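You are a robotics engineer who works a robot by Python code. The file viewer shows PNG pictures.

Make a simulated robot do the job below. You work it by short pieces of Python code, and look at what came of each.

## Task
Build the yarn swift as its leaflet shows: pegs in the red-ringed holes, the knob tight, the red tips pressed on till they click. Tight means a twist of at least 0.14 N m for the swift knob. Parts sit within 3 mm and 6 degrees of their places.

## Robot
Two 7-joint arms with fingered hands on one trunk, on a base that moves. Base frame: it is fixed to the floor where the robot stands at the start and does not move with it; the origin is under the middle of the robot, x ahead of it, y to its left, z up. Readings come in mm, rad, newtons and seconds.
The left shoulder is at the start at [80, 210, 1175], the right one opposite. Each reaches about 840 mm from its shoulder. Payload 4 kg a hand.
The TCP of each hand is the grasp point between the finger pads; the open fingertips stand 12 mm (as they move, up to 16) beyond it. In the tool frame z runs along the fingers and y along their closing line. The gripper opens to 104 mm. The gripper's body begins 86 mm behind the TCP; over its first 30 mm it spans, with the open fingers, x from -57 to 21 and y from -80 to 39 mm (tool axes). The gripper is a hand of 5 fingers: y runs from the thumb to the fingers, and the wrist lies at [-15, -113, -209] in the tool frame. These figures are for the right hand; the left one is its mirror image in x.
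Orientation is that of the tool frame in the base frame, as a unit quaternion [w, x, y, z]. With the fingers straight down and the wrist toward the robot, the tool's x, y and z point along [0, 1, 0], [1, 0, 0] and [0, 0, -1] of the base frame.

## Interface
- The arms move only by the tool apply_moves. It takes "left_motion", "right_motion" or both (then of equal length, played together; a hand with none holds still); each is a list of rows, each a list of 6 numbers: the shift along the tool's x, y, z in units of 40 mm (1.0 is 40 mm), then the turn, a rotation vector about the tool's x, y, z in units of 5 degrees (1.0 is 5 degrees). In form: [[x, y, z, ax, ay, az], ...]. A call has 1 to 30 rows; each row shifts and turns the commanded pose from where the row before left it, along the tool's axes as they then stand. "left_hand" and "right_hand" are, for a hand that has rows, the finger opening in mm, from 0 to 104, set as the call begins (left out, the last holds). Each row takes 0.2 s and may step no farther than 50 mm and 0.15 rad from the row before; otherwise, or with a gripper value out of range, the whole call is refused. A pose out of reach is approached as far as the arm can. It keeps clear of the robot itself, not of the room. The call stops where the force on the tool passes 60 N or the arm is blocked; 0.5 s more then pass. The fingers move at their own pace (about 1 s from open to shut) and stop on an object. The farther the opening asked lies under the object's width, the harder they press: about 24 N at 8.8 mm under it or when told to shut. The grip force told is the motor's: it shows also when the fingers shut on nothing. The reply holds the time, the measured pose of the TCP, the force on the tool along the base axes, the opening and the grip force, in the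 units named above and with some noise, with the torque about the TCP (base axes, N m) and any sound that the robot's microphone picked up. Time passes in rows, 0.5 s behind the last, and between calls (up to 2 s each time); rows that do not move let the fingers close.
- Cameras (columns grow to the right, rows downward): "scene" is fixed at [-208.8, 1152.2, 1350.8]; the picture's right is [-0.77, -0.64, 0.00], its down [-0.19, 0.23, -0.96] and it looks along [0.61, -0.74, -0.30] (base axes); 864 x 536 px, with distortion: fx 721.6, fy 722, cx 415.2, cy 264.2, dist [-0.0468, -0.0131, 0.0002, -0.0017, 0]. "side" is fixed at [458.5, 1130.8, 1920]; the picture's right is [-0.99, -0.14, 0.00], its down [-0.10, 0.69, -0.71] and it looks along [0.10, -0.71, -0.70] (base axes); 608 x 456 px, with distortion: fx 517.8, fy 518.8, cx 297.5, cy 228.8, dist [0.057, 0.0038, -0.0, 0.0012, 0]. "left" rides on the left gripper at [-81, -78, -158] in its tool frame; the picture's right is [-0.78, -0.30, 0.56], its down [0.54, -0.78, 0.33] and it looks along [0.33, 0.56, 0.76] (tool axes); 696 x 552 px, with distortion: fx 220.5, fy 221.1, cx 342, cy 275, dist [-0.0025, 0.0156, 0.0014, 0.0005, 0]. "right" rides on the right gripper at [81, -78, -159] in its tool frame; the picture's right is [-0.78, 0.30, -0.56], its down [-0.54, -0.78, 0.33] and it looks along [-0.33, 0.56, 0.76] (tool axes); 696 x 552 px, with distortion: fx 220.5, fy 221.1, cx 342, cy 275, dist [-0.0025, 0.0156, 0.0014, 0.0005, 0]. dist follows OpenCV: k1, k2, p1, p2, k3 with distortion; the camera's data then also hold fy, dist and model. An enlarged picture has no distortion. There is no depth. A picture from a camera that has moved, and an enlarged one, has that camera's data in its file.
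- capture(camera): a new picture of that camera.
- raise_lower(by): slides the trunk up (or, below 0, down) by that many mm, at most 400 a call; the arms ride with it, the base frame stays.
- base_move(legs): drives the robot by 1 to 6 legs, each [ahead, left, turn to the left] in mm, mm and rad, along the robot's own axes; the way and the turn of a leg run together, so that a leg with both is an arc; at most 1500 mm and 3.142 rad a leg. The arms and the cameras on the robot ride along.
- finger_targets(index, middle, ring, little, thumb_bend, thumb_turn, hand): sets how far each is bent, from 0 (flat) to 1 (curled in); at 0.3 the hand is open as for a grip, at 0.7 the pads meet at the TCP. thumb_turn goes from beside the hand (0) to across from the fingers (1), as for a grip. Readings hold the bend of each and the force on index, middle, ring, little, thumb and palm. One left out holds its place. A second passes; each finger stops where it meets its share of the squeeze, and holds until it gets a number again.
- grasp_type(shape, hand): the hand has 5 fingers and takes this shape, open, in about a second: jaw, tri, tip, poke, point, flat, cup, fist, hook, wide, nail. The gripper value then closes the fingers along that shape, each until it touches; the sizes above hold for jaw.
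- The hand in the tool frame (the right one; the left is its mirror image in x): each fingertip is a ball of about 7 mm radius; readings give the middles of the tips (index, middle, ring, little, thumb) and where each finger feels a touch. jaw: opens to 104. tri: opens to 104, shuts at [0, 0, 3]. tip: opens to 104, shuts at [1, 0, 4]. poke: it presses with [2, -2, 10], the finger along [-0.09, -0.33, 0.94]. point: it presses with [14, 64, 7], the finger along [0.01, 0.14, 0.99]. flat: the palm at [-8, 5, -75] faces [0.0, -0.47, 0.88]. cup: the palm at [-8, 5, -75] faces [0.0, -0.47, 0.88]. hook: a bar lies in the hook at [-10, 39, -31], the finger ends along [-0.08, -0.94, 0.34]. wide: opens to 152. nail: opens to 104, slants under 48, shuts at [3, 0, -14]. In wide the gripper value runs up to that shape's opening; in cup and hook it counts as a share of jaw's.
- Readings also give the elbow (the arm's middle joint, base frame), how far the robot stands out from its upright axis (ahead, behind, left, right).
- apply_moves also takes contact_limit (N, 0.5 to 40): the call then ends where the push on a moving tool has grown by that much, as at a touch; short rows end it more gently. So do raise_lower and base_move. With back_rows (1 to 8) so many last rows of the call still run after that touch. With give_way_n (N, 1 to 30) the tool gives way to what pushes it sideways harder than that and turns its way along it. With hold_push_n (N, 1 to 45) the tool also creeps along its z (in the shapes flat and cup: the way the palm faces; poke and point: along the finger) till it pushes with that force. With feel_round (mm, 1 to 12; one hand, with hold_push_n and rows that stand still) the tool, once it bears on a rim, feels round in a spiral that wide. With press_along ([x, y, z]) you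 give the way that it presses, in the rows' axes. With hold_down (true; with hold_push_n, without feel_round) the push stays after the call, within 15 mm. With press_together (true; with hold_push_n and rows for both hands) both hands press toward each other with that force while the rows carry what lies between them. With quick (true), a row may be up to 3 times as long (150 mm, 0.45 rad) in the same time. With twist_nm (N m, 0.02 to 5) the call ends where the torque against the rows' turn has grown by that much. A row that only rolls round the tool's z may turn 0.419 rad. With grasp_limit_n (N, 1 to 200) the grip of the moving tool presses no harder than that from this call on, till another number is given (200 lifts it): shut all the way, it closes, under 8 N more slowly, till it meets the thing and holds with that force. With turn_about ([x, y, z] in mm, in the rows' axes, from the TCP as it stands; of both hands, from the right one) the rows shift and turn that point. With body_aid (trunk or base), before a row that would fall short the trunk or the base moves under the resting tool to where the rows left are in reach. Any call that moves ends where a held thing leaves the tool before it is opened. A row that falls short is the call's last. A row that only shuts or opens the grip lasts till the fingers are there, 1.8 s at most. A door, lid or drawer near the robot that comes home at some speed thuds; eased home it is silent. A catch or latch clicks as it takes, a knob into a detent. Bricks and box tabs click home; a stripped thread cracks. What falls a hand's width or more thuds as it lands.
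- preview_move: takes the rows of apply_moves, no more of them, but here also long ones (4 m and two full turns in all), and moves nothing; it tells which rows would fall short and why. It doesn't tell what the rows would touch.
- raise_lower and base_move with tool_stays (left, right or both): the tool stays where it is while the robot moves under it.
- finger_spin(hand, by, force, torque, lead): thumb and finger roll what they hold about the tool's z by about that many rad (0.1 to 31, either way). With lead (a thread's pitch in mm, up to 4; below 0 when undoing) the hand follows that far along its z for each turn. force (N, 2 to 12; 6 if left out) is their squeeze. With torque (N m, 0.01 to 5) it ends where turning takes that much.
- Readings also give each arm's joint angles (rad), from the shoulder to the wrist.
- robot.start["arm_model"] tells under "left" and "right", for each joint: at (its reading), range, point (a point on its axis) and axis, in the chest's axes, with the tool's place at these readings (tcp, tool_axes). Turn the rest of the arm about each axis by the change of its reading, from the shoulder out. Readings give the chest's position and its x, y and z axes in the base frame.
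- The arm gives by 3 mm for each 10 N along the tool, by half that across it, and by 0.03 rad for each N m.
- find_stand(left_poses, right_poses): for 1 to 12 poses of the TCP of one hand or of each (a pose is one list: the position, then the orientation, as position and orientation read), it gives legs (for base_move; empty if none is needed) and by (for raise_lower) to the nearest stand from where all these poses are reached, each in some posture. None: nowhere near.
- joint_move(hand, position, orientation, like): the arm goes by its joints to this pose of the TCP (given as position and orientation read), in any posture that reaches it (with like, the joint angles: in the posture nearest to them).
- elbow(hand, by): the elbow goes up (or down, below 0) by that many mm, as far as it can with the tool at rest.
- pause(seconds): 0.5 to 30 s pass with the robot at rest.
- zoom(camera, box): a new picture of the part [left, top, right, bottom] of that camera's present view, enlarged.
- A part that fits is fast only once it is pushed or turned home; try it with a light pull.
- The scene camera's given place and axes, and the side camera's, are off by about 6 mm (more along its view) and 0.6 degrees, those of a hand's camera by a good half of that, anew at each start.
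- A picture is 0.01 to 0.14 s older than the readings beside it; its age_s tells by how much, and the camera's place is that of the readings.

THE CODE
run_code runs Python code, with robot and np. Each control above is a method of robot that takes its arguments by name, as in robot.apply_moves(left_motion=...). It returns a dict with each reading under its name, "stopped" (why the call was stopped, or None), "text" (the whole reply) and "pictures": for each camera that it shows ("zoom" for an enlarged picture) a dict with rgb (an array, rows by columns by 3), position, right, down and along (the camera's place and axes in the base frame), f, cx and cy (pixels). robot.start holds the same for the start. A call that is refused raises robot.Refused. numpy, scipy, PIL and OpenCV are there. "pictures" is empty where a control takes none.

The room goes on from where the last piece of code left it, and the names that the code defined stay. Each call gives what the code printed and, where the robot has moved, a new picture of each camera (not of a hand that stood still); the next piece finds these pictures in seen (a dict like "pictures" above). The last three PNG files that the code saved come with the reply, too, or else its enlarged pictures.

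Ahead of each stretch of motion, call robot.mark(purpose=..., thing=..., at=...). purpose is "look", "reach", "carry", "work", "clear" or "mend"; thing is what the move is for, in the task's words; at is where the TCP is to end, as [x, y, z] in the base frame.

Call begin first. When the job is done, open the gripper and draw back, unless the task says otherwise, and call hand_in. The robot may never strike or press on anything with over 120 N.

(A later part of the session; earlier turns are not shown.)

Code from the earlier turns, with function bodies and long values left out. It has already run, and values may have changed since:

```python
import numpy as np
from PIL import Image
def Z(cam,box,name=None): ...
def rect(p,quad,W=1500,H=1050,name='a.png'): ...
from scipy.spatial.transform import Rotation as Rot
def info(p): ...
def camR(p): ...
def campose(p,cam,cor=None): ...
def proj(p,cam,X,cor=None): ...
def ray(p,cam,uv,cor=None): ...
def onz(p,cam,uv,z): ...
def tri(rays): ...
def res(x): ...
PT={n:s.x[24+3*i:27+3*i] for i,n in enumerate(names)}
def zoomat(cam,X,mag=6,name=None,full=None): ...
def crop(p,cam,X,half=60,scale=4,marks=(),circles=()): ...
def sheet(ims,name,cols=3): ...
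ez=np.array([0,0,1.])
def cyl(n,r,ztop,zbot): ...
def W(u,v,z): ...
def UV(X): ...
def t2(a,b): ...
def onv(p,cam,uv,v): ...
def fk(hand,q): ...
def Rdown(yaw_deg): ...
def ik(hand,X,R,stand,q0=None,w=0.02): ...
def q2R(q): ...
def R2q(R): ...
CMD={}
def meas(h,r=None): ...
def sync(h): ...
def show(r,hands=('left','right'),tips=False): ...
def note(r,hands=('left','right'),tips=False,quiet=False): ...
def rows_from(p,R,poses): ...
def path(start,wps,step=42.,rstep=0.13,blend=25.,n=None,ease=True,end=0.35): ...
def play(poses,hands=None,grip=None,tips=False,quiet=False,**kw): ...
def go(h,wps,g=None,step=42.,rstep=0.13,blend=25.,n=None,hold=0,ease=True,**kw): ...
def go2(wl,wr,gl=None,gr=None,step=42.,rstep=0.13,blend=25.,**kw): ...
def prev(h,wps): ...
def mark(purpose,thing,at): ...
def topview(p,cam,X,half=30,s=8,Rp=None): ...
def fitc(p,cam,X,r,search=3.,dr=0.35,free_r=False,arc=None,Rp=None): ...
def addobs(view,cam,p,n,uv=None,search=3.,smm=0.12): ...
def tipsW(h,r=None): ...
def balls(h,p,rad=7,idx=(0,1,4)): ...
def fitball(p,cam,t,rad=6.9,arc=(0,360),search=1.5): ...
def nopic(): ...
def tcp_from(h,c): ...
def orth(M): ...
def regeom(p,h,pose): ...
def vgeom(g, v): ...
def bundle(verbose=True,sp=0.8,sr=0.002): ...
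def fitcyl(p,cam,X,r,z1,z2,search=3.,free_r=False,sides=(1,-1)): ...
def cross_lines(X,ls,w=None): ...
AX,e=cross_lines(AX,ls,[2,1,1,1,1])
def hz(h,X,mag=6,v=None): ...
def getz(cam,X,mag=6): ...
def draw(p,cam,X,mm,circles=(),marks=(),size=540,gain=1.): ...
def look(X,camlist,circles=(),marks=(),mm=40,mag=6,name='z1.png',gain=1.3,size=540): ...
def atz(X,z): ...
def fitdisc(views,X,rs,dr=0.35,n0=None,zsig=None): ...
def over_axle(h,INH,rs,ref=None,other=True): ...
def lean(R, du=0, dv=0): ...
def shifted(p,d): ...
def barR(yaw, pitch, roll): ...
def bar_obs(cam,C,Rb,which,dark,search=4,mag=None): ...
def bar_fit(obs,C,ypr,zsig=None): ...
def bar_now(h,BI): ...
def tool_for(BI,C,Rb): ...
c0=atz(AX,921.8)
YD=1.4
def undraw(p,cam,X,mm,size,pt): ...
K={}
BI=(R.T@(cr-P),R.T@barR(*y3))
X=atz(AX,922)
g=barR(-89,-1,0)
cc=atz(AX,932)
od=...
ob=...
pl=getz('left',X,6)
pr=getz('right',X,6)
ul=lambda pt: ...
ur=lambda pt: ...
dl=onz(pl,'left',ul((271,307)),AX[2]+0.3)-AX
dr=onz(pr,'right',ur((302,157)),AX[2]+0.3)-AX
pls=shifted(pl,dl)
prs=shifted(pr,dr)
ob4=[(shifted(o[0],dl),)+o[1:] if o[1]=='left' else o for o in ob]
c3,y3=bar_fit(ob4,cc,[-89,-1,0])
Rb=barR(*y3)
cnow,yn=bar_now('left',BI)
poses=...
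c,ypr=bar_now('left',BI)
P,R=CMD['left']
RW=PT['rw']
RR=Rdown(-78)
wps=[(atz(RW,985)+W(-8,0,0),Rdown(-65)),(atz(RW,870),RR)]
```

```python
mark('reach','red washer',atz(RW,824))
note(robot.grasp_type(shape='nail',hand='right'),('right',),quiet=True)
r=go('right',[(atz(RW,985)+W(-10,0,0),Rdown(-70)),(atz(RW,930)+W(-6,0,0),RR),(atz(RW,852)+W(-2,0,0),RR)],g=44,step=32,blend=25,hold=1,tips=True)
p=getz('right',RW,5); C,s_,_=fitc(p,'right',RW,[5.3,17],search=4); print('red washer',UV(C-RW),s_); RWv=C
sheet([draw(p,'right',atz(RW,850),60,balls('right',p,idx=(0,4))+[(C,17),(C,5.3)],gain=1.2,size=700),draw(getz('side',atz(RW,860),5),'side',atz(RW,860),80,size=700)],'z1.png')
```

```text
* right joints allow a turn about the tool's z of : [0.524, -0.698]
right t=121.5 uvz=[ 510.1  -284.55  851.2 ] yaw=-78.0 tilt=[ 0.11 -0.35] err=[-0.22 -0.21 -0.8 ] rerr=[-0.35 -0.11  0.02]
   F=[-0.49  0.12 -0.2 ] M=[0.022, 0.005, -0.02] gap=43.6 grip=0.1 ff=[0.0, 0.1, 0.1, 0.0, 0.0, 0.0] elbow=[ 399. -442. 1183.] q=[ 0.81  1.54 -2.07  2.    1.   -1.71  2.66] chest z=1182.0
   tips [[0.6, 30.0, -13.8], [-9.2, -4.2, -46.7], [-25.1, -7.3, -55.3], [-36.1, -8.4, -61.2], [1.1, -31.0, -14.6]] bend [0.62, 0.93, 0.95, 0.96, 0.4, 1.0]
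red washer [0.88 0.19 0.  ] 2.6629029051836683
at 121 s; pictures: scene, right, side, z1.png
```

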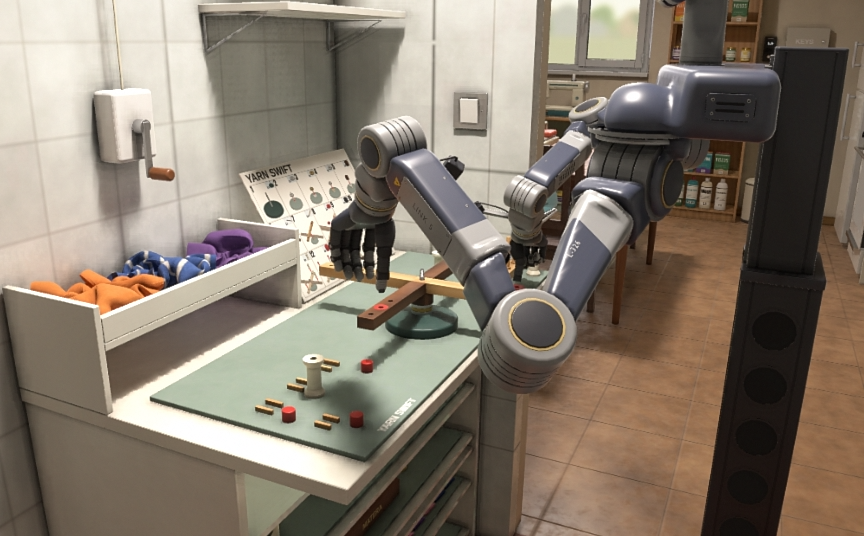

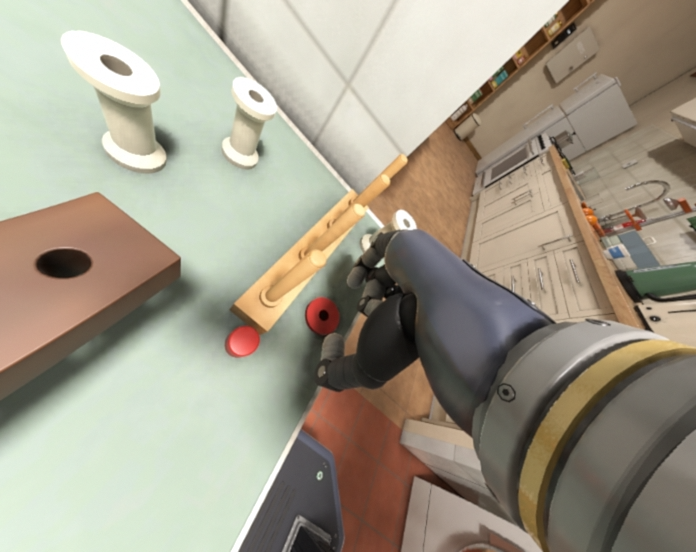

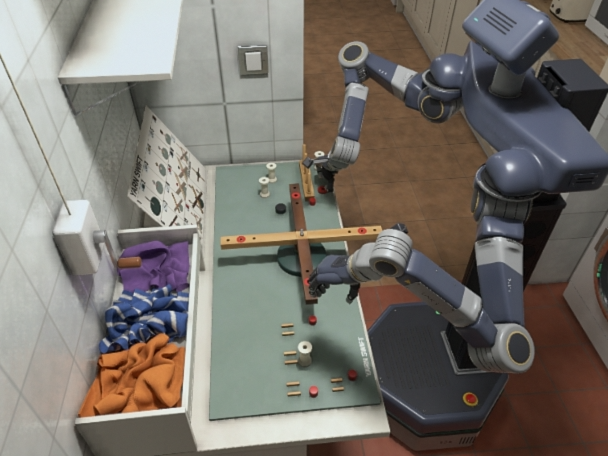

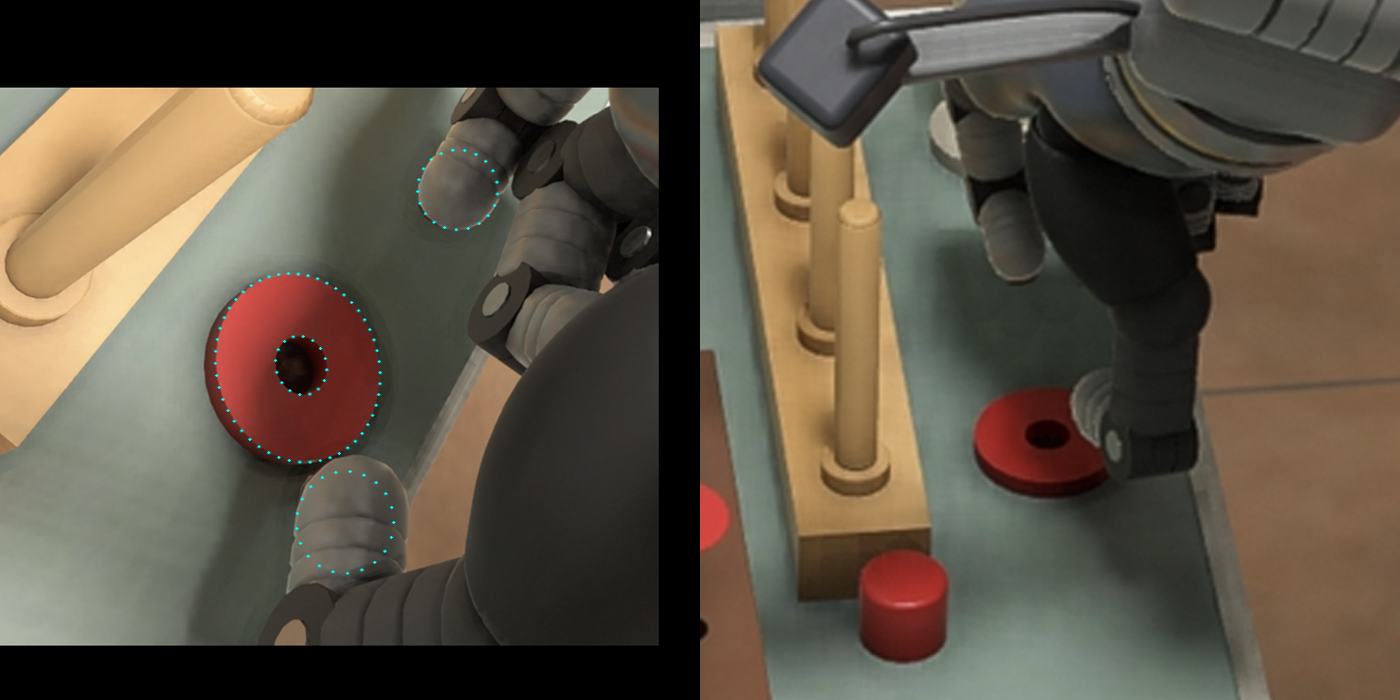

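```python
sync('right')
G=RWv-RR@[1.2,-0.4,0]
go('right',[(atz(G,838),RR),(atz(G,826.5),RR)],step=10,quiet=True)
p=getz('right',RW); C,s_,_=fitc(p,'right',RW,[5.3,17],search=3); P,R=meas('right'); t=R.T@(C-P); print('washer in tool',t,s_,UV(P))
sync('right'); Q=P+R@[np.clip(t[0]-1.3,-2.5,2.5),np.clip(t[1]+0.4,-2,2),0]
r=play({'right':[(Q,R)]*8},hold_push_n=3,tips=True)
if r['right_mean force'][2]>1.5 or r['right_wrist_force'][2]>2:
    r=play({'right':[CMD['right']]*5},grip={'right':0},hold_push_n=3,grasp_limit_n=5,tips=True)
L=look(RW,['right','side'],circles=[(RWv,17),(RWv,5.3)],mm=40)
```

```text
washer in tool [-0.8   0.16 -7.51] 2.3317607199401684 [ 513.27 -284.2   827.2 ]
  * left_mean force : [-0.01, -0.01, -0.31]
  * right_mean force : [-0.31, -0.67, 1.61]
  * right_touch : [[5.2, 26.3, -7.0], None, None, None, [-3.2, -24.5, -7.5]]
  * right joints allow a turn about the tool's z of : [0.698, -1.047]
right t=124.5 uvz=[ 510.63 -284.48  822.8 ] yaw=-78.0 tilt=[-0.11  0.  ] err=[-0.71  0.71 -4.41] rerr=[-0.12 -0.11  0.  ]
   F=[-0.46 -1.02  4.1 ] M=[-0.053, -0.008, -0.02] gap=44.6 grip=0.2 ff=[3.2, 0.1, 0.1, 0.0, 0.8, 0.0] elbow=[ 401. -437. 1162.] q=[ 0.81  1.47 -2.13  1.94  0.93 -1.67  2.67] chest z=1182.0
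   tips [[0.6, 30.0, -13.8], [-9.2, -4.2, -46.7], [-25.1, -7.3, -55.3], [-36.1, -8.4, -61.2], [1.1, -31.0, -14.6]] bend [0.62, 0.93, 0.95, 0.96, 0.4, 1.0]
  * left_mean force : [0.02, -0.29, -0.07]
  * right_mean force : [0.27, -0.9, 3.08]
  * right_touch : [[0.7, 16.1, -8.7], None, None, None, [0.1, -16.3, -8.5]]
  * right joints allow a turn about the tool's z of : [0.698, -1.047]
right t=126.0 uvz=[ 510.17 -285.08  822.4 ] yaw=-77.9 tilt=[-0.11  0.12] err=[-0.46 -0.61 -0.4 ] rerr=[ 0.11 -0.    0.11]
   F=[1.11 0.76 1.9 ] M=[-0.019, 0.005, -0.02] gap=27.5 grip=5.0 ff=[6.7, 0.0, 0.0, 0.1, 5.5, 0.0] elbow=[ 402. -438. 1166.] q=[ 0.81  1.47 -2.13  1.95  0.93 -1.67  2.67] chest z=1182.0
   tips [[2.6, 20.2, -13.1], [-8.9, -2.5, -49.8], [-25.6, -7.0, -57.7], [-35.5, -7.9, -64.1], [1.5, -23.0, -14.7]] bend [0.71, 0.95, 0.97, 0.98, 0.5, 1.0]
at 126 s; pictures: scene, right, side, z1.png
```

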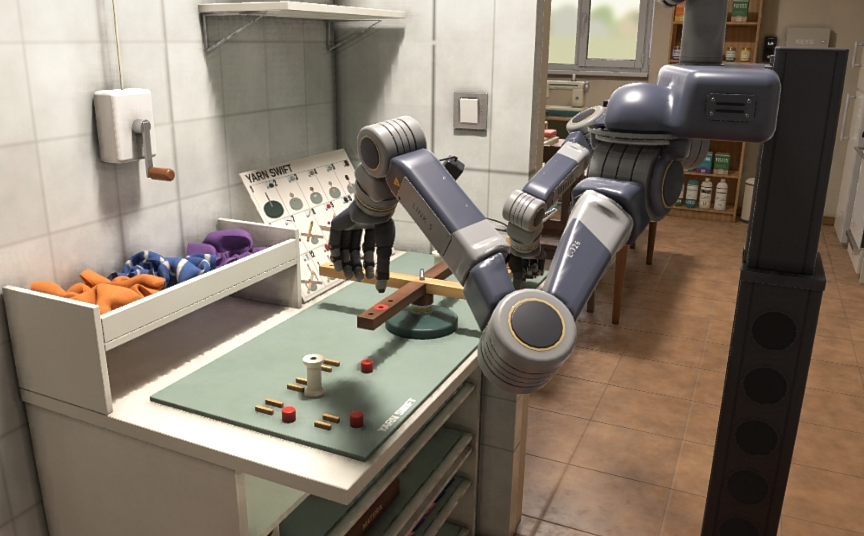

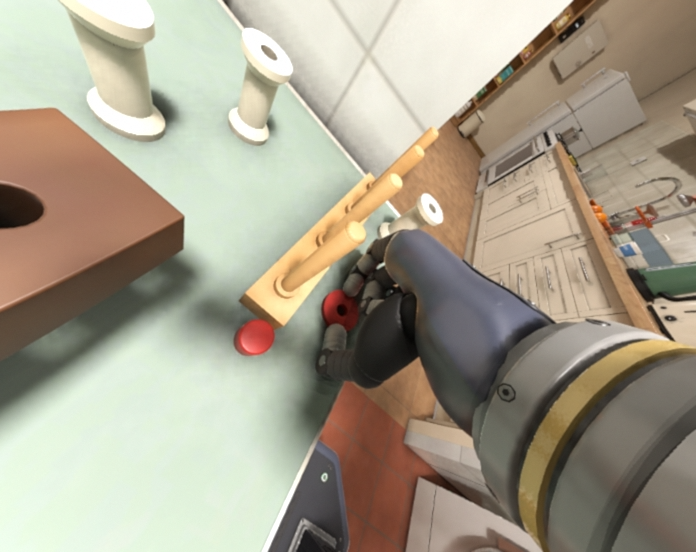

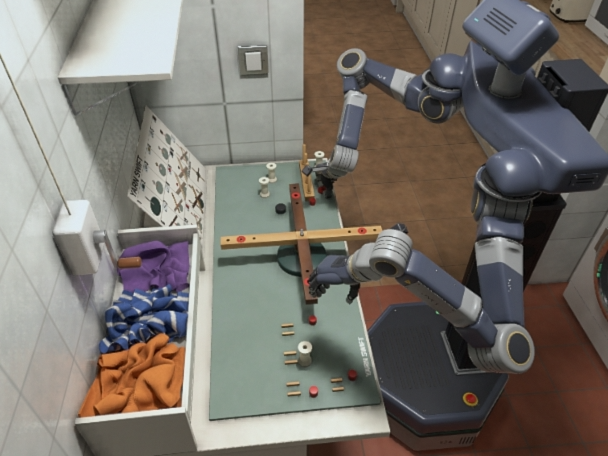

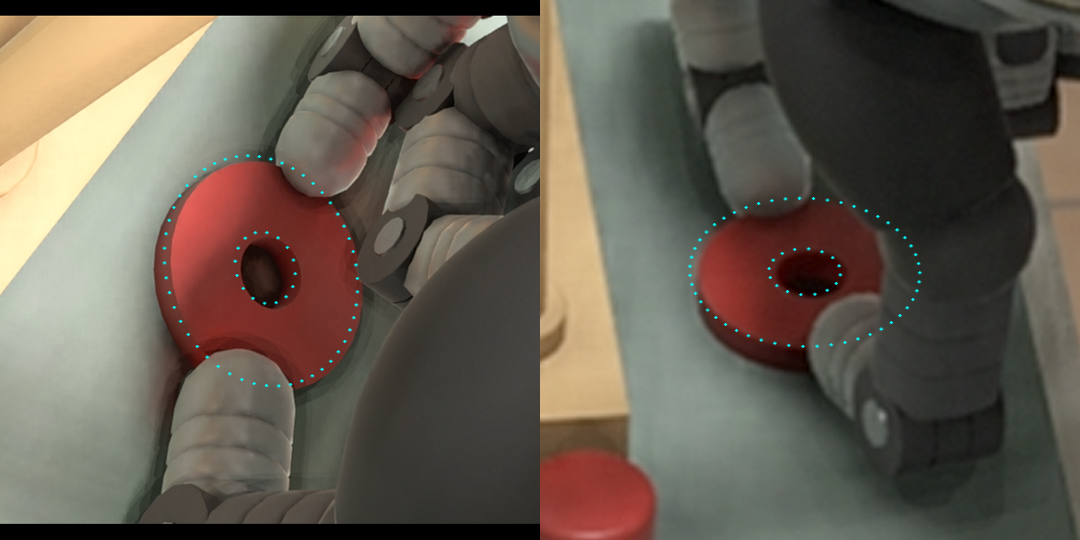

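```python
P,R=meas('right'); C,s_,_=fitc(L['right'],'right',RW,[5.3,17],search=3); INH=R.T@(C-P); print(INH,s_)
RX=Rdown(-10)
tgt=AX-RX@[INH[0],INH[1],0]; tgt[2]=AX[2]+INH[2]+5+8
mark('carry','red washer',tgt)
r=play({'right':[(P+[0,0,z],RR) for z in(4,12,20,28)]},tips=True)
P,R=meas('right'); p=getz('right',P+R@INH); C,n,s_=fitdisc([(p,'right')],P+R@INH,[5.3,17],zsig=1); print(R.T@(C-P),np.degrees(UV(n)[:2]),s_)
sheet([draw(p,'right',C,35,[(C,17,n),(C,5.3,n)],gain=1.3)],'z1.png')
ff=r['right_finger forces']
if min(ff[0],ff[4])>3 and abs(n[2])>0.98 and r['right_finger_gap']>24:
    INH=R.T@(C-P)
    tgt=AX-RX@[INH[0],INH[1],0]; tgt[2]=AX[2]+INH[2]+5+8
    r=go('right',[(atz(P,965),RR),(tgt+W(-20,-70,20),Rdown(-25)),(tgt,RX)],step=30,blend=25,hold=1,tips=True)
    C,n,L=over_axle('right',INH,[5.3,17])
```

```text
[  2.01  -0.58 -12.31] 2.3071578198569513
  * right_touch : [[1.1, 15.0, -9.3], None, None, None, [-0.5, -16.5, -7.6]]
  * right joints allow a turn about the tool's z of : [0.698, -0.873]
right t=127.8 uvz=[ 510.08 -286.3   849.4 ] yaw=-78.0 tilt=[-0.34  0.23] err=[-0.09 -1.21 -1.  ] rerr=[0.23 0.34 0.02]
   F=[-0.07  0.12  0.1 ] M=[-0.007, 0.012, -0.01] gap=26.8 grip=5.0 ff=[4.7, 0.0, 0.0, 0.0, 5.1, 0.1] elbow=[ 398. -445. 1176.] q=[ 0.83  1.52 -2.05  2.    0.99 -1.71  2.63] chest z=1182.0
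   tips [[1.9, 19.4, -12.8], [-9.6, -3.4, -57.4], [-25.4, -6.3, -62.8], [-35.9, -7.5, -68.9], [1.5, -23.0, -14.7]] bend [0.71, 1.0, 1.0, 1.0, 0.5, 1.0]
[  2.86  -1.15 -12.11] [4.15 0.18] 1.6713874589984385
  * right_touch : [[0.0, 15.0, -9.1], None, None, None, [-1.5, -17.3, -7.9]]
  * right joints allow a turn about the tool's z of : [1.92, -3.84]
right t=132.1 uvz=[610.72  -1.55 944.5 ] yaw=-10.4 tilt=[0.1  0.06] err=[-0.34 -0.86  1.12] rerr=[ 0.06 -0.1  -0.42]
   F=[-0.    0.41  0.5 ] M=[-0.007, 0.012, 0.02] gap=26.7 grip=5.0 ff=[4.6, 0.0, 0.0, 0.1, 4.8, 0.1] elbow=[ 493. -289. 1224.] q=[ 0.2   1.71 -1.78  1.73  1.03 -1.45  1.8 ] chest z=1177.8
   tips [[1.9, 19.4, -12.8], [-9.6, -3.4, -57.4], [-25.4, -6.3, -62.8], [-35.9, -7.5, -68.9], [1.5, -23.0, -14.7]] bend [0.71, 1.0, 1.0, 1.0, 0.5, 1.0]
part-axle [-0.34 -0.77 13.9 ] tilt [1.05 4.74] 1.86 in tool [  2.96  -1.16 -11.89]
right axle line [0.81 0.58 0.  ] [-0.    0.61  5.  ]  part-axle along it -0.7190171724107657
at 132 s; pictures: scene, right, side, z1.png
```

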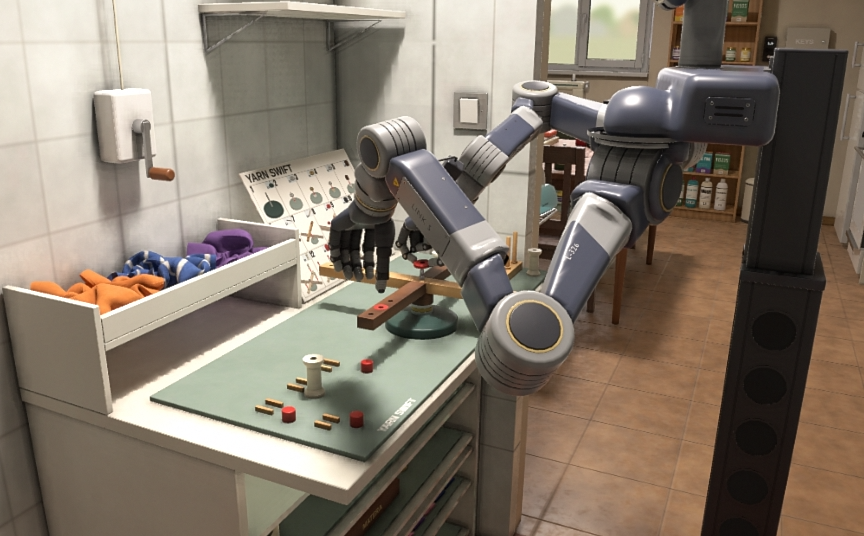

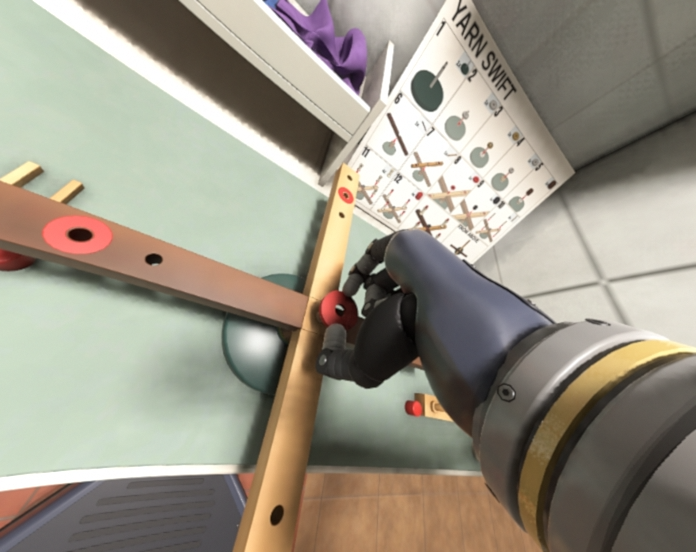

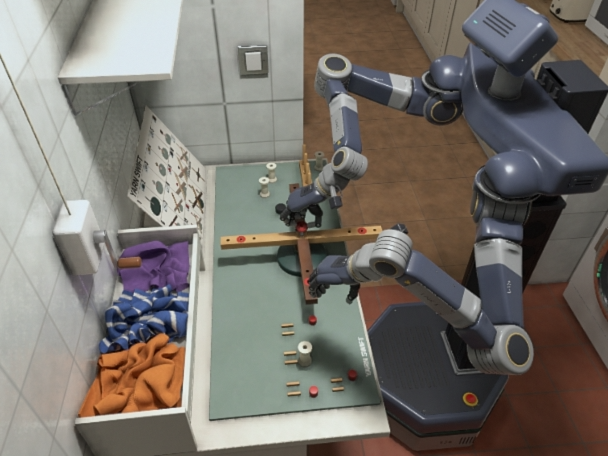

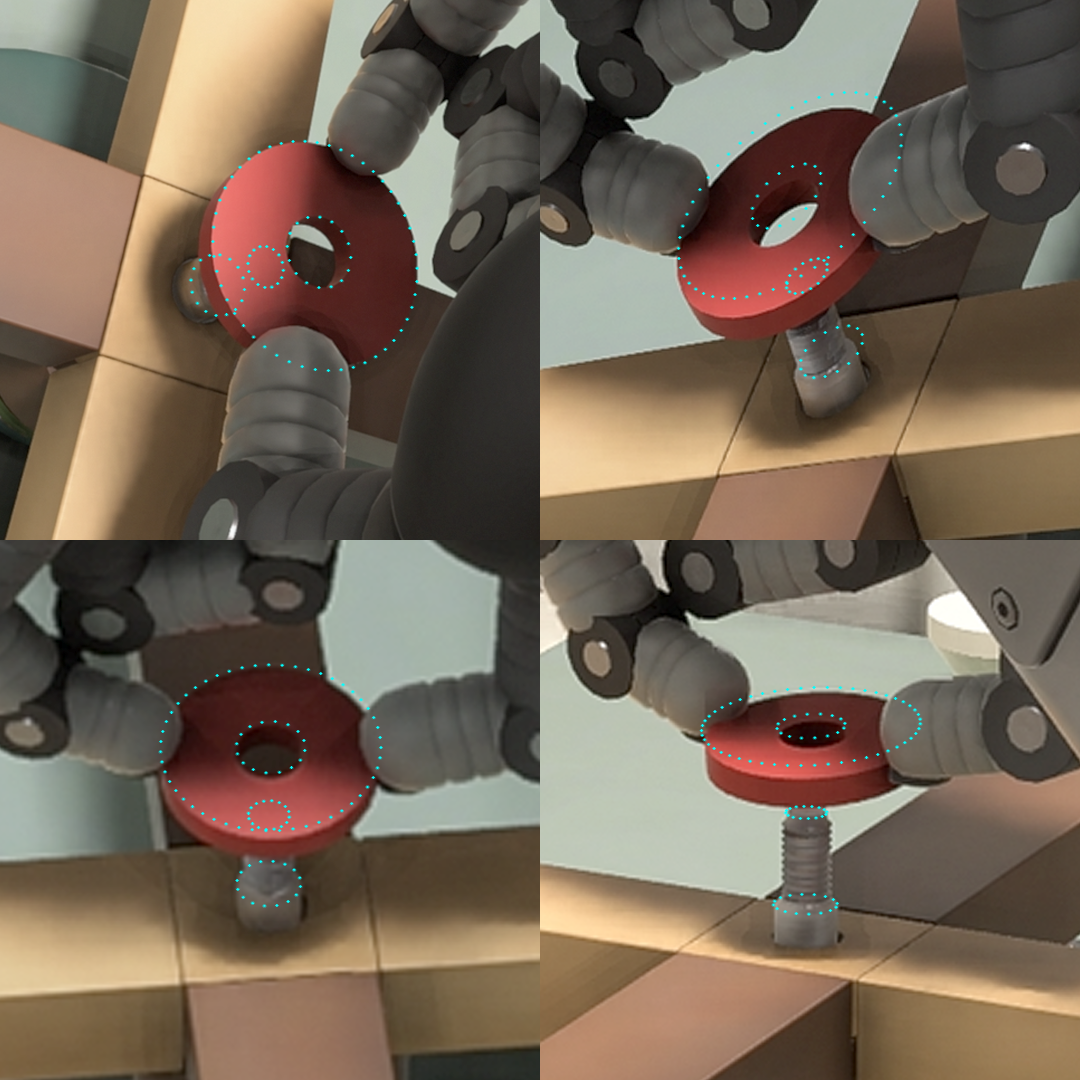

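```python
C2,n2,s_=fitdisc([(L['scene'],'scene'),(L['side'],'side'),(L['right'],'right')],C-[0,0,0.7],[5.3,17]); print(UV(C2-AX),np.degrees(UV(n2)[:2]),s_)
C4,n4,s_=fitdisc([(L['scene'],'scene'),(L['side'],'side')],C2,[5.3,17]); print(UV(C4-AX),np.degrees(UV(n4)[:2]),s_)
def level_path(h,Cw,n,Cq,zs,R_end=None):
    sync(h); P,R=CMD[h]; I=R.T@(Cw-P)
    a=np.cross(n,ez); ang=np.arcsin(np.linalg.norm(a)); a=a/max(np.linalg.norm(a),1e-9); out=[]
    for z,f in zs:
        Rk=Rot.from_rotvec(a*ang*f).as_matrix()@R
        out.append((atz(Cw+(Cq-Cw)*f,z)-Rk@I,Rk))
    return out
Cm=(C2+C4)/2; nm_=(n2+n4)/np.linalg.norm(n2+n4)
poses=level_path('right',Cm,nm_,AX,[(953.5,0.6),(950.5,1),(946,1),(941,1),(936,1),(932,1),(929,1),(926.8,1)])
mark('carry','red washer',poses[-1][0])
r=play({'right':poses},contact_limit=3,tips=True)
L=look(atz(AX,930),['right','scene','side'],circles=[(atz(AX,926.8),17)],mm=36)
```

```text
[ 0.13 -1.66 12.15] [0.23 6.97] 1.6214778198105648
[-0.25 -1.38 12.26] [0.36 7.2 ] 1.6277003930805878
STOPPED: stopped in row 8 (right hand): the force on the tool changed by as much as was asked; the commanded pose now lies on the row's line, as far along as the tool got
  * right_touch : [[-0.7, 15.2, -8.4], None, None, None, [-1.1, -17.1, -6.9]]
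  * right joints allow a turn about the tool's z of : [1.745, -1.047]
  * stopped in row 8 (right hand) : the force on the tool changed by as much as was asked; the commanded pose now lies on the row's line, as far along as the tool got
right t=134.1 uvz=[611.55   2.67 921.2 ] yaw=-9.9 tilt=[0.23 7.39] err=[0.71 1.42 4.81] rerr=[0.24 0.11 0.43]
   F=[-1.72  0.11  1.1 ] M=[0.017, -0.014, 0.03] gap=26.1 grip=4.6 ff=[4.5, 0.1, 0.0, 0.1, 5.7, 0.1] elbow=[ 487. -313. 1202.] q=[ 0.28  1.64 -1.8   1.78  0.94 -1.32  1.87] chest z=1176.4
   tips [[2.4, 19.1, -13.2], [-9.6, -3.4, -57.4], [-25.4, -6.3, -62.8], [-35.9, -7.5, -68.9], [1.5, -23.0, -14.7]] bend [0.71, 1.0, 1.0, 1.0, 0.5, 1.0]
at 134 s; pictures: scene, right, side, z1.png
```

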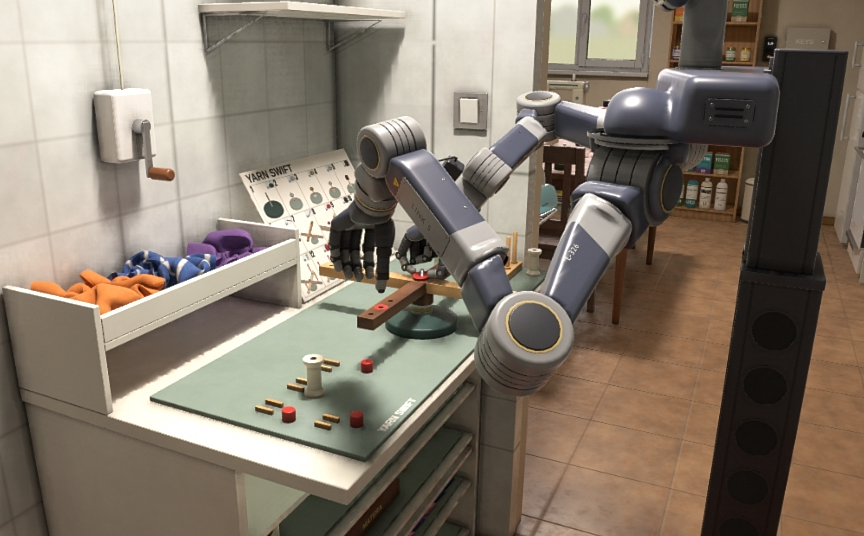

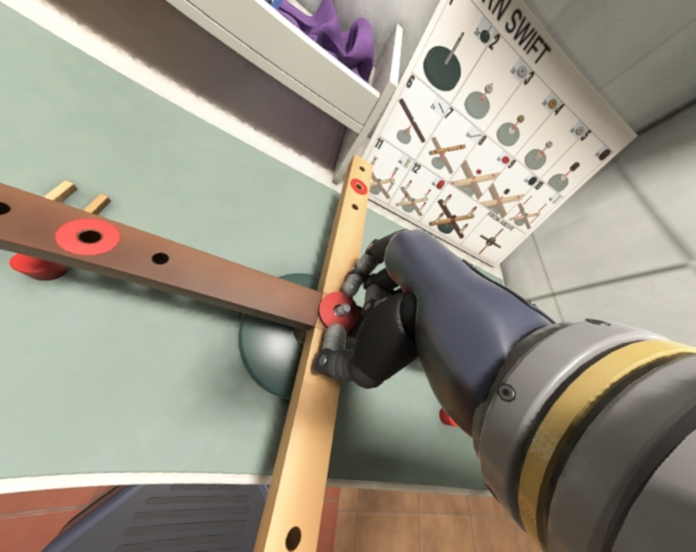

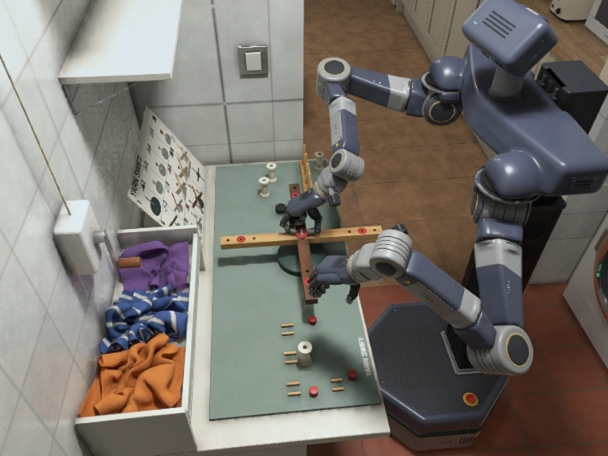

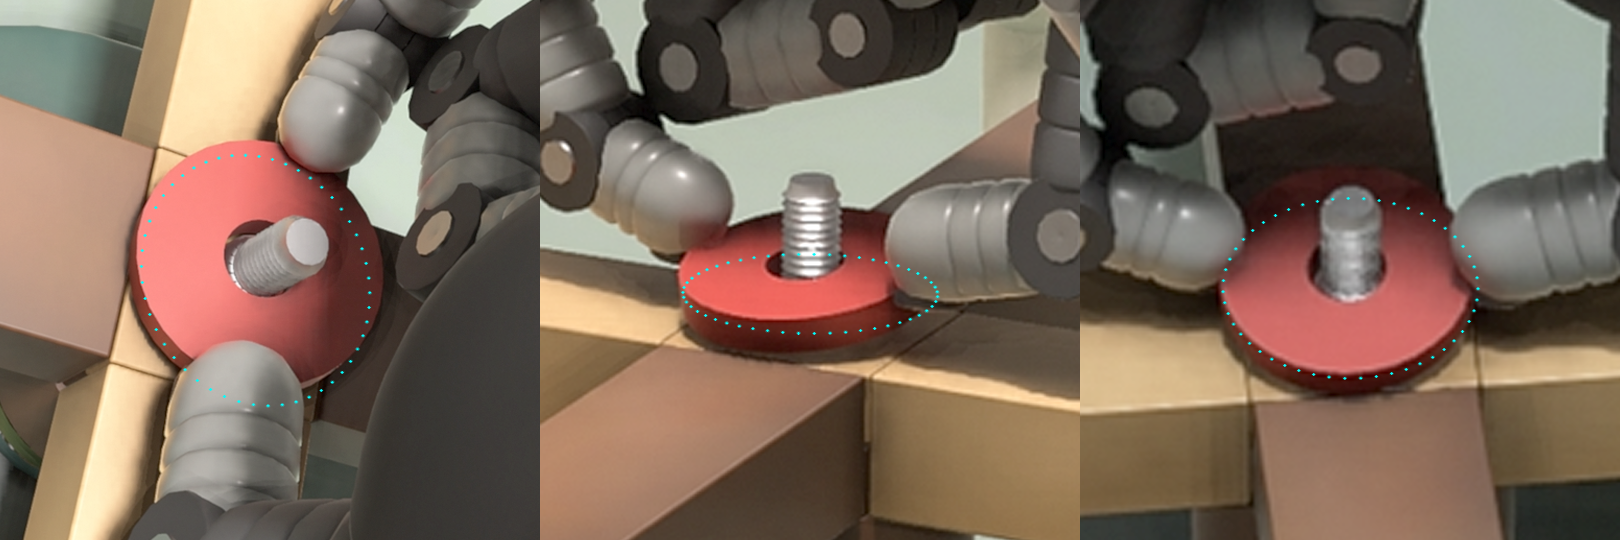

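```python
sync('right'); P,R=CMD['right']
Q=P+W(-0.9,-1.6,0)
poses=[(Q+[0,0,z],R) for z in(0.3,-0.5,-2,-3.5)]
r=play({'right':poses},contact_limit=3,tips=True)
L=look(atz(AX,930),['right','scene','side'],circles=[(atz(AX,926.8),17)],mm=36)
```

```text
* right_touch : [[-0.2, 14.8, -7.5], None, None, None, [-0.9, -17.1, -7.5]]
  * right joints allow a turn about the tool's z of : [1.745, -1.047]
right t=135.3 uvz=[609.69   0.55 916.6 ] yaw=-10.0 tilt=[0.3  7.29] err=[-0.96 -0.52 -1.1 ] rerr=[-0.1  -0.06 -0.09]
   F=[1.35 2.14 0.7 ] M=[-0.022, -0.005, 0.02] gap=25.7 grip=4.6 ff=[5.5, 0.1, 0.0, 0.1, 4.6, 0.0] elbow=[ 488. -314. 1202.] q=[ 0.28  1.64 -1.81  1.78  0.92 -1.32  1.87] chest z=1176.4
   tips [[2.4, 19.1, -13.2], [-9.6, -3.4, -57.4], [-24.5, -4.9, -64.2], [-35.8, -5.9, -69.0], [2.5, -24.2, -14.8]] bend [0.71, 1.0, 1.0, 1.0, 0.5, 1.0]
at 135 s; pictures: scene, right, side, z1.png
```

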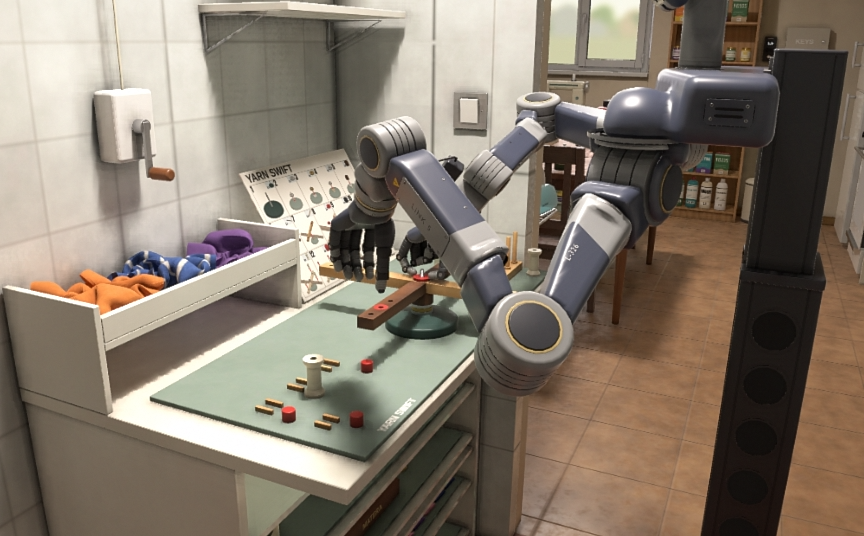

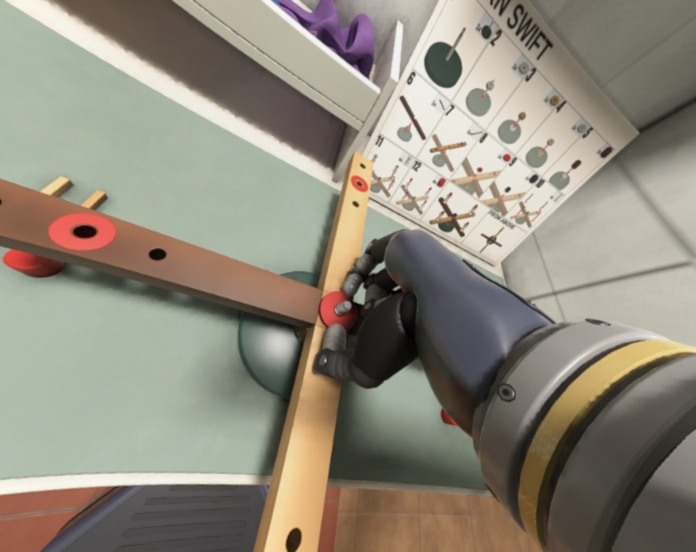

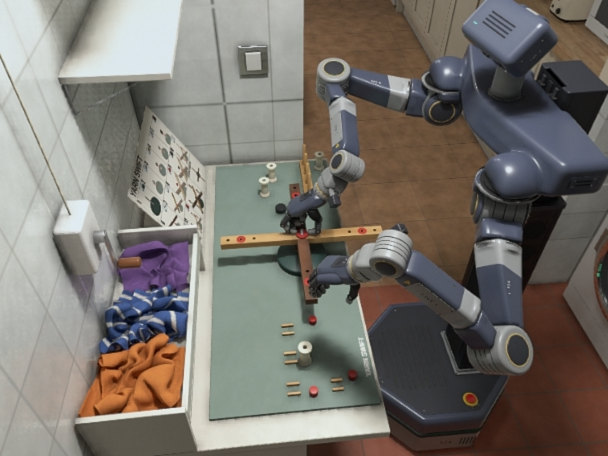

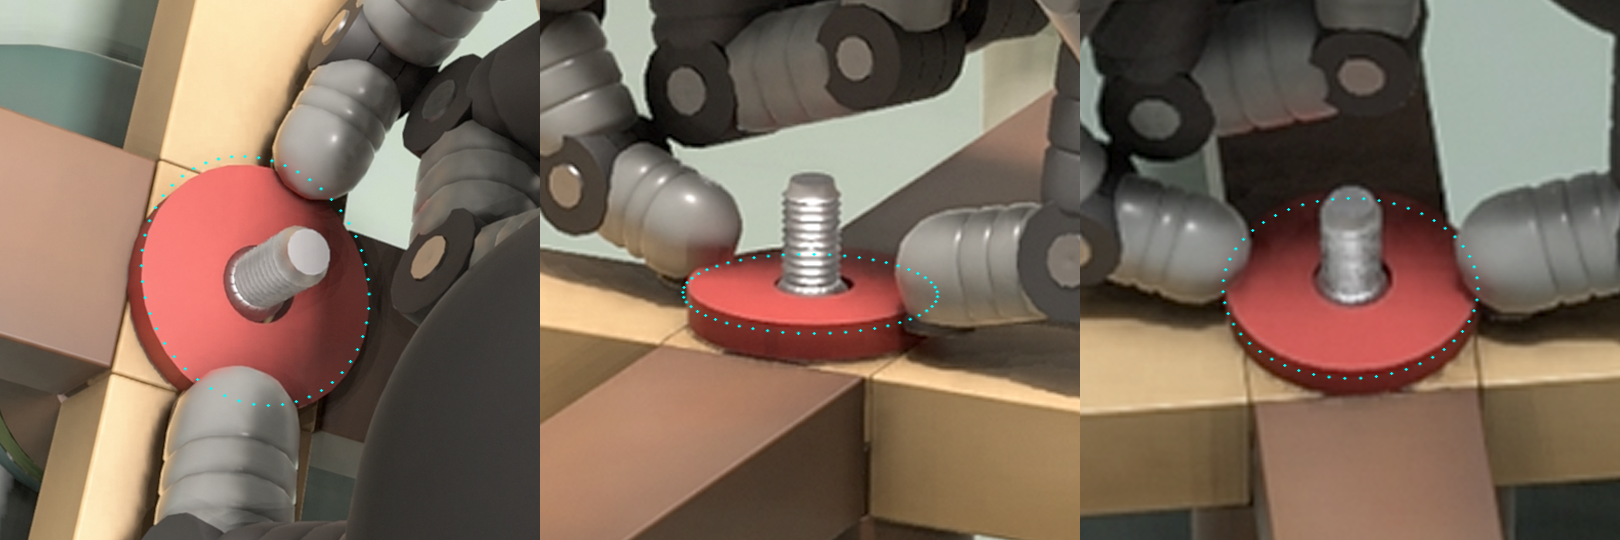

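```python
sync('right'); sync('left'); P,R=CMD['right']
KN=PT['knob']; RK=Rdown(20)
ob=bar_obs('left',c0,barR(0,0,0),[164.6,129.7],True,search=8)
yd=np.mean([np.degrees(np.arctan2(*(UV(onz(o[0],o[1],o[3],921.8)-AX)[[1,0]])))-90 for o in ob]); print('dark yaw',yd)
def arm_pose(az,r_,z): return atz(AX,z)+W(r_*np.cos(np.radians(az)),r_*np.sin(np.radians(az)),0),Rdown(az-90)
mark('clear','red washer',atz(KN,975))
play({'right':[(P+[0,0,0.5],R)]*2},grip={'right':42},quiet=True)
a0=90+yd
mark('reach','dark arm (to swing the cross off the knob)',arm_pose(a0,185,917)[0])
r=go2([arm_pose(a0,187,965),arm_pose(a0,185,917)],[(atz(P,975),R),(atz(KN,975),RK)],step=26,blend=22)
L=look(arm_pose(a0,185,917)[0],['left','scene'],mm=60,mag=4.5)
L=look(atz(AX,930),['scene','side'],circles=[(atz(AX,926.8),17)],mm=36,name='z2.png')
```

```text
dark yaw 0.16724528739324995
  * left joints allow a turn about the tool's z of : [3.665, -0.698]
  * right joints allow a turn about the tool's z of : [0.0, -2.967]
left t=140.3 uvz=[609.05 183.95 917.4 ] yaw=0.1 tilt=[0. 0.] err=[-0.84 -3.36  0.4 ] rerr=[ 0.   0.  -0.1]
   F=[-0.12 -0.49 -0.3 ] M=[-0.027, -0.024, 0.0] gap=44.2 grip=0.1 ff=[0.0, 0.0, 0.1, 0.0, 0.0, 0.0] elbow=[ 331.  418. 1002.] q=[ 0.96  0.96 -1.36  2.    0.58 -1.53  0.78] chest z=1176.5
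right t=140.3 uvz=[ 656.04 -195.89  975.9 ] yaw=20.0 tilt=[-0.08 -0.09] err=[ 1.42 -0.38  0.9 ] rerr=[-0.09  0.08  0.05]
   F=[-0.9   0.12  0.1 ] M=[0.002, 0.01, 0.02] gap=42.1 grip=0.0 ff=[0.0, 0.0, 0.0, 0.1, 0.0, 0.1] elbow=[ 349. -473. 1225.] q=[ 0.99  1.73 -1.66  1.78  1.38 -0.87  0.56] chest z=1176.5
at 140 s; pictures: scene, right, left, side, z1.png, z2.png
```

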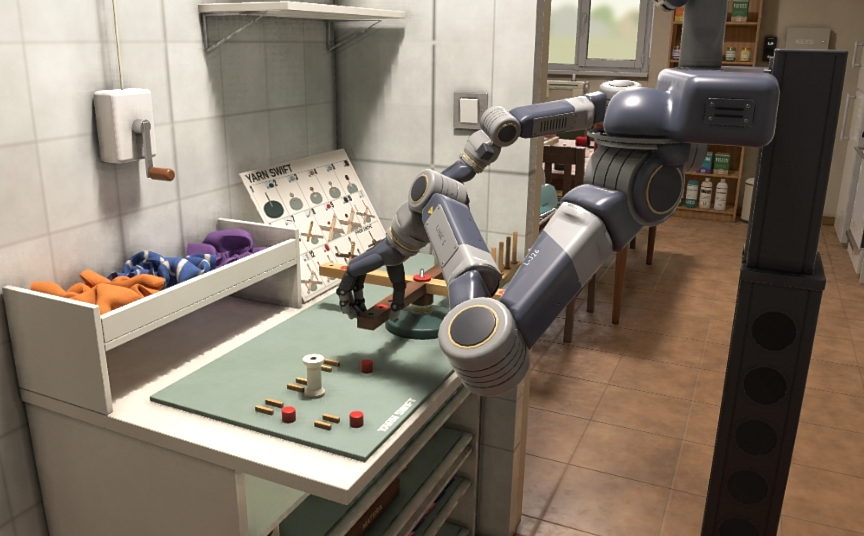

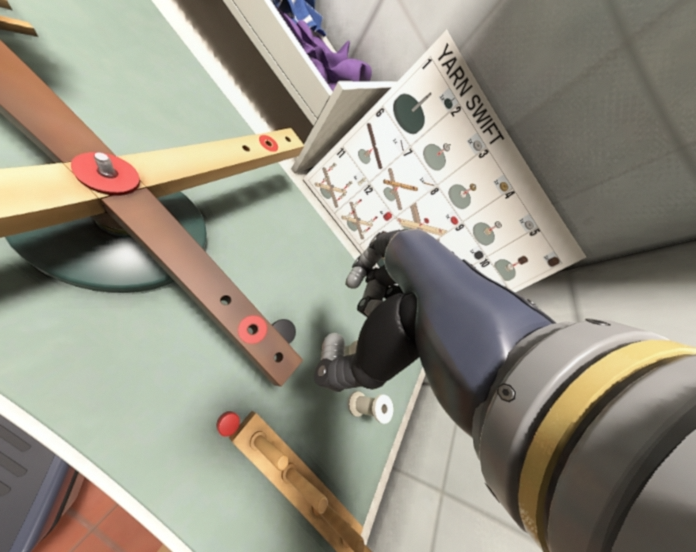

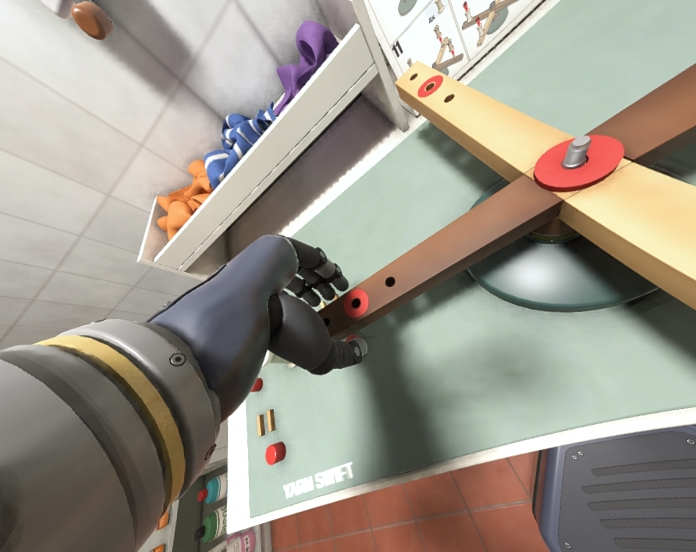

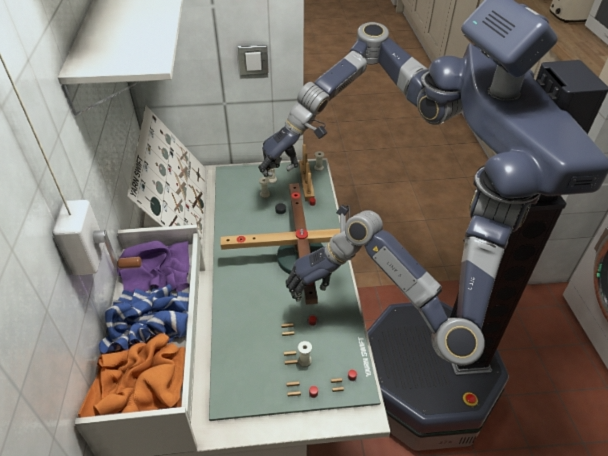

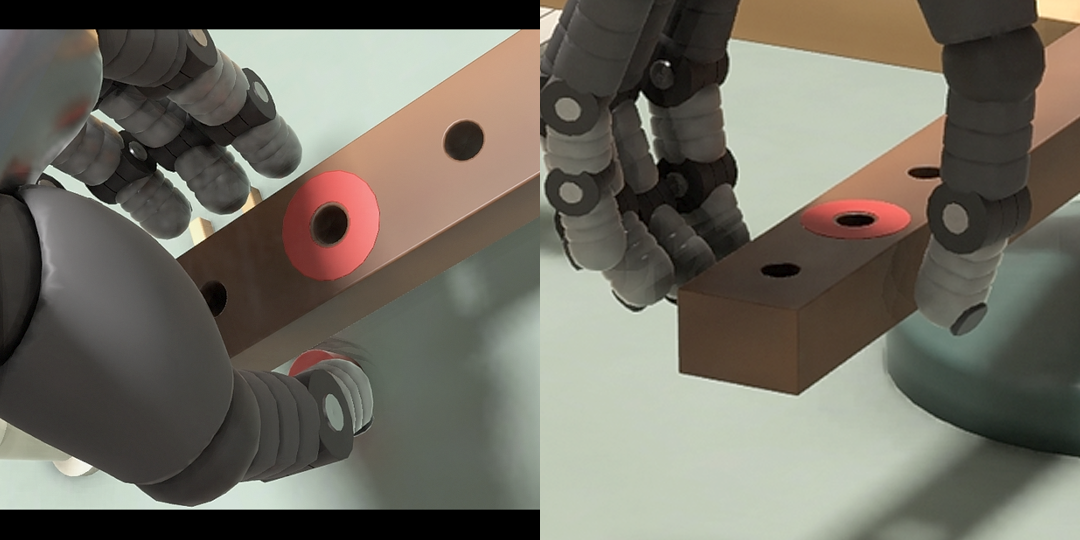

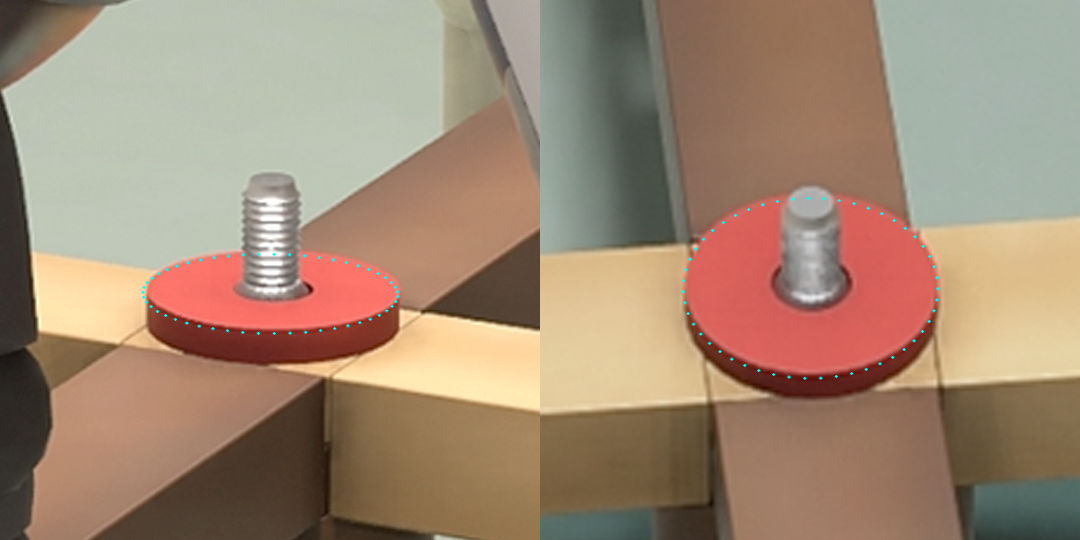

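```python
sync('left')
fr=np.cumsum([0.35,0.7,1,1,1,1,1,1,1,0.8,0.55,0.3]); fr/=fr[-1]
poses=[arm_pose(a0-47*f,184,917) for f in fr]
mark('work','dark arm (swing the cross off the knob)',poses[-1][0])
r=play({'left':poses})
def cross_yaw(y0,cams_=('left','right','side','scene'),search=8,z=921.8,verbose=True):
    out={}
    for cam in cams_:
        for k,dark in((0,True),(-90,False)):
            for o in bar_obs(cam,atz(AX,z),barR(y0+k,0,0),[164.6,-164.6],dark,search=search):
                Xx=UV(onz(o[0],o[1],o[3],z)-AX); az=np.degrees(np.arctan2(Xx[1],Xx[0]))
                if o[5]>1.8:
                    out[(cam,k,float(o[2][1]))]=az
                    if verbose: print(cam,'dark' if dark else 'light',o[2][1],Xx[:2],'r',round(np.hypot(*Xx[:2]),1),'az',round(az,2),round(o[5],1))
    return out
_=cross_yaw(-45,('right','side'))
Image.fromarray(np.zeros((8,8,3),np.uint8)).save('z1.png')
```

```text
* left joints allow a turn about the tool's z of : [1.047, -2.793]
left t=143.1 uvz=[744.52 128.79 917.3 ] yaw=-47.2 tilt=[-0.22 -0.06] err=[-0.11  0.59  0.3 ] rerr=[-0.06  0.22 -0.35]
   F=[ 0.51 -0.02  0.5 ] M=[-0.007, 0.012, 0.03] gap=44.3 grip=0.0 ff=[0.0, 0.1, 0.1, 0.0, 0.1, 0.0] elbow=[ 425.  375. 1056.] q=[ 0.58  1.18 -1.16  1.21  1.27 -1.17 -0.35] chest z=1177.9
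right dark 164.6 [115.21 118.35] r 165.2 az 45.77 3.0
right light 164.6 [ 123.05 -110.76] r 165.6 az -41.99 3.9
weak side 164.6 1.15
side dark -164.6 [-114.06 -119.2 ] r 165.0 az -133.74 2.2
weak side -164.6 0.37
side light 164.6 [ 122.07 -111.54] r 165.4 az -42.42 2.7
at 143 s; pictures: scene, left, side, z1.png
```

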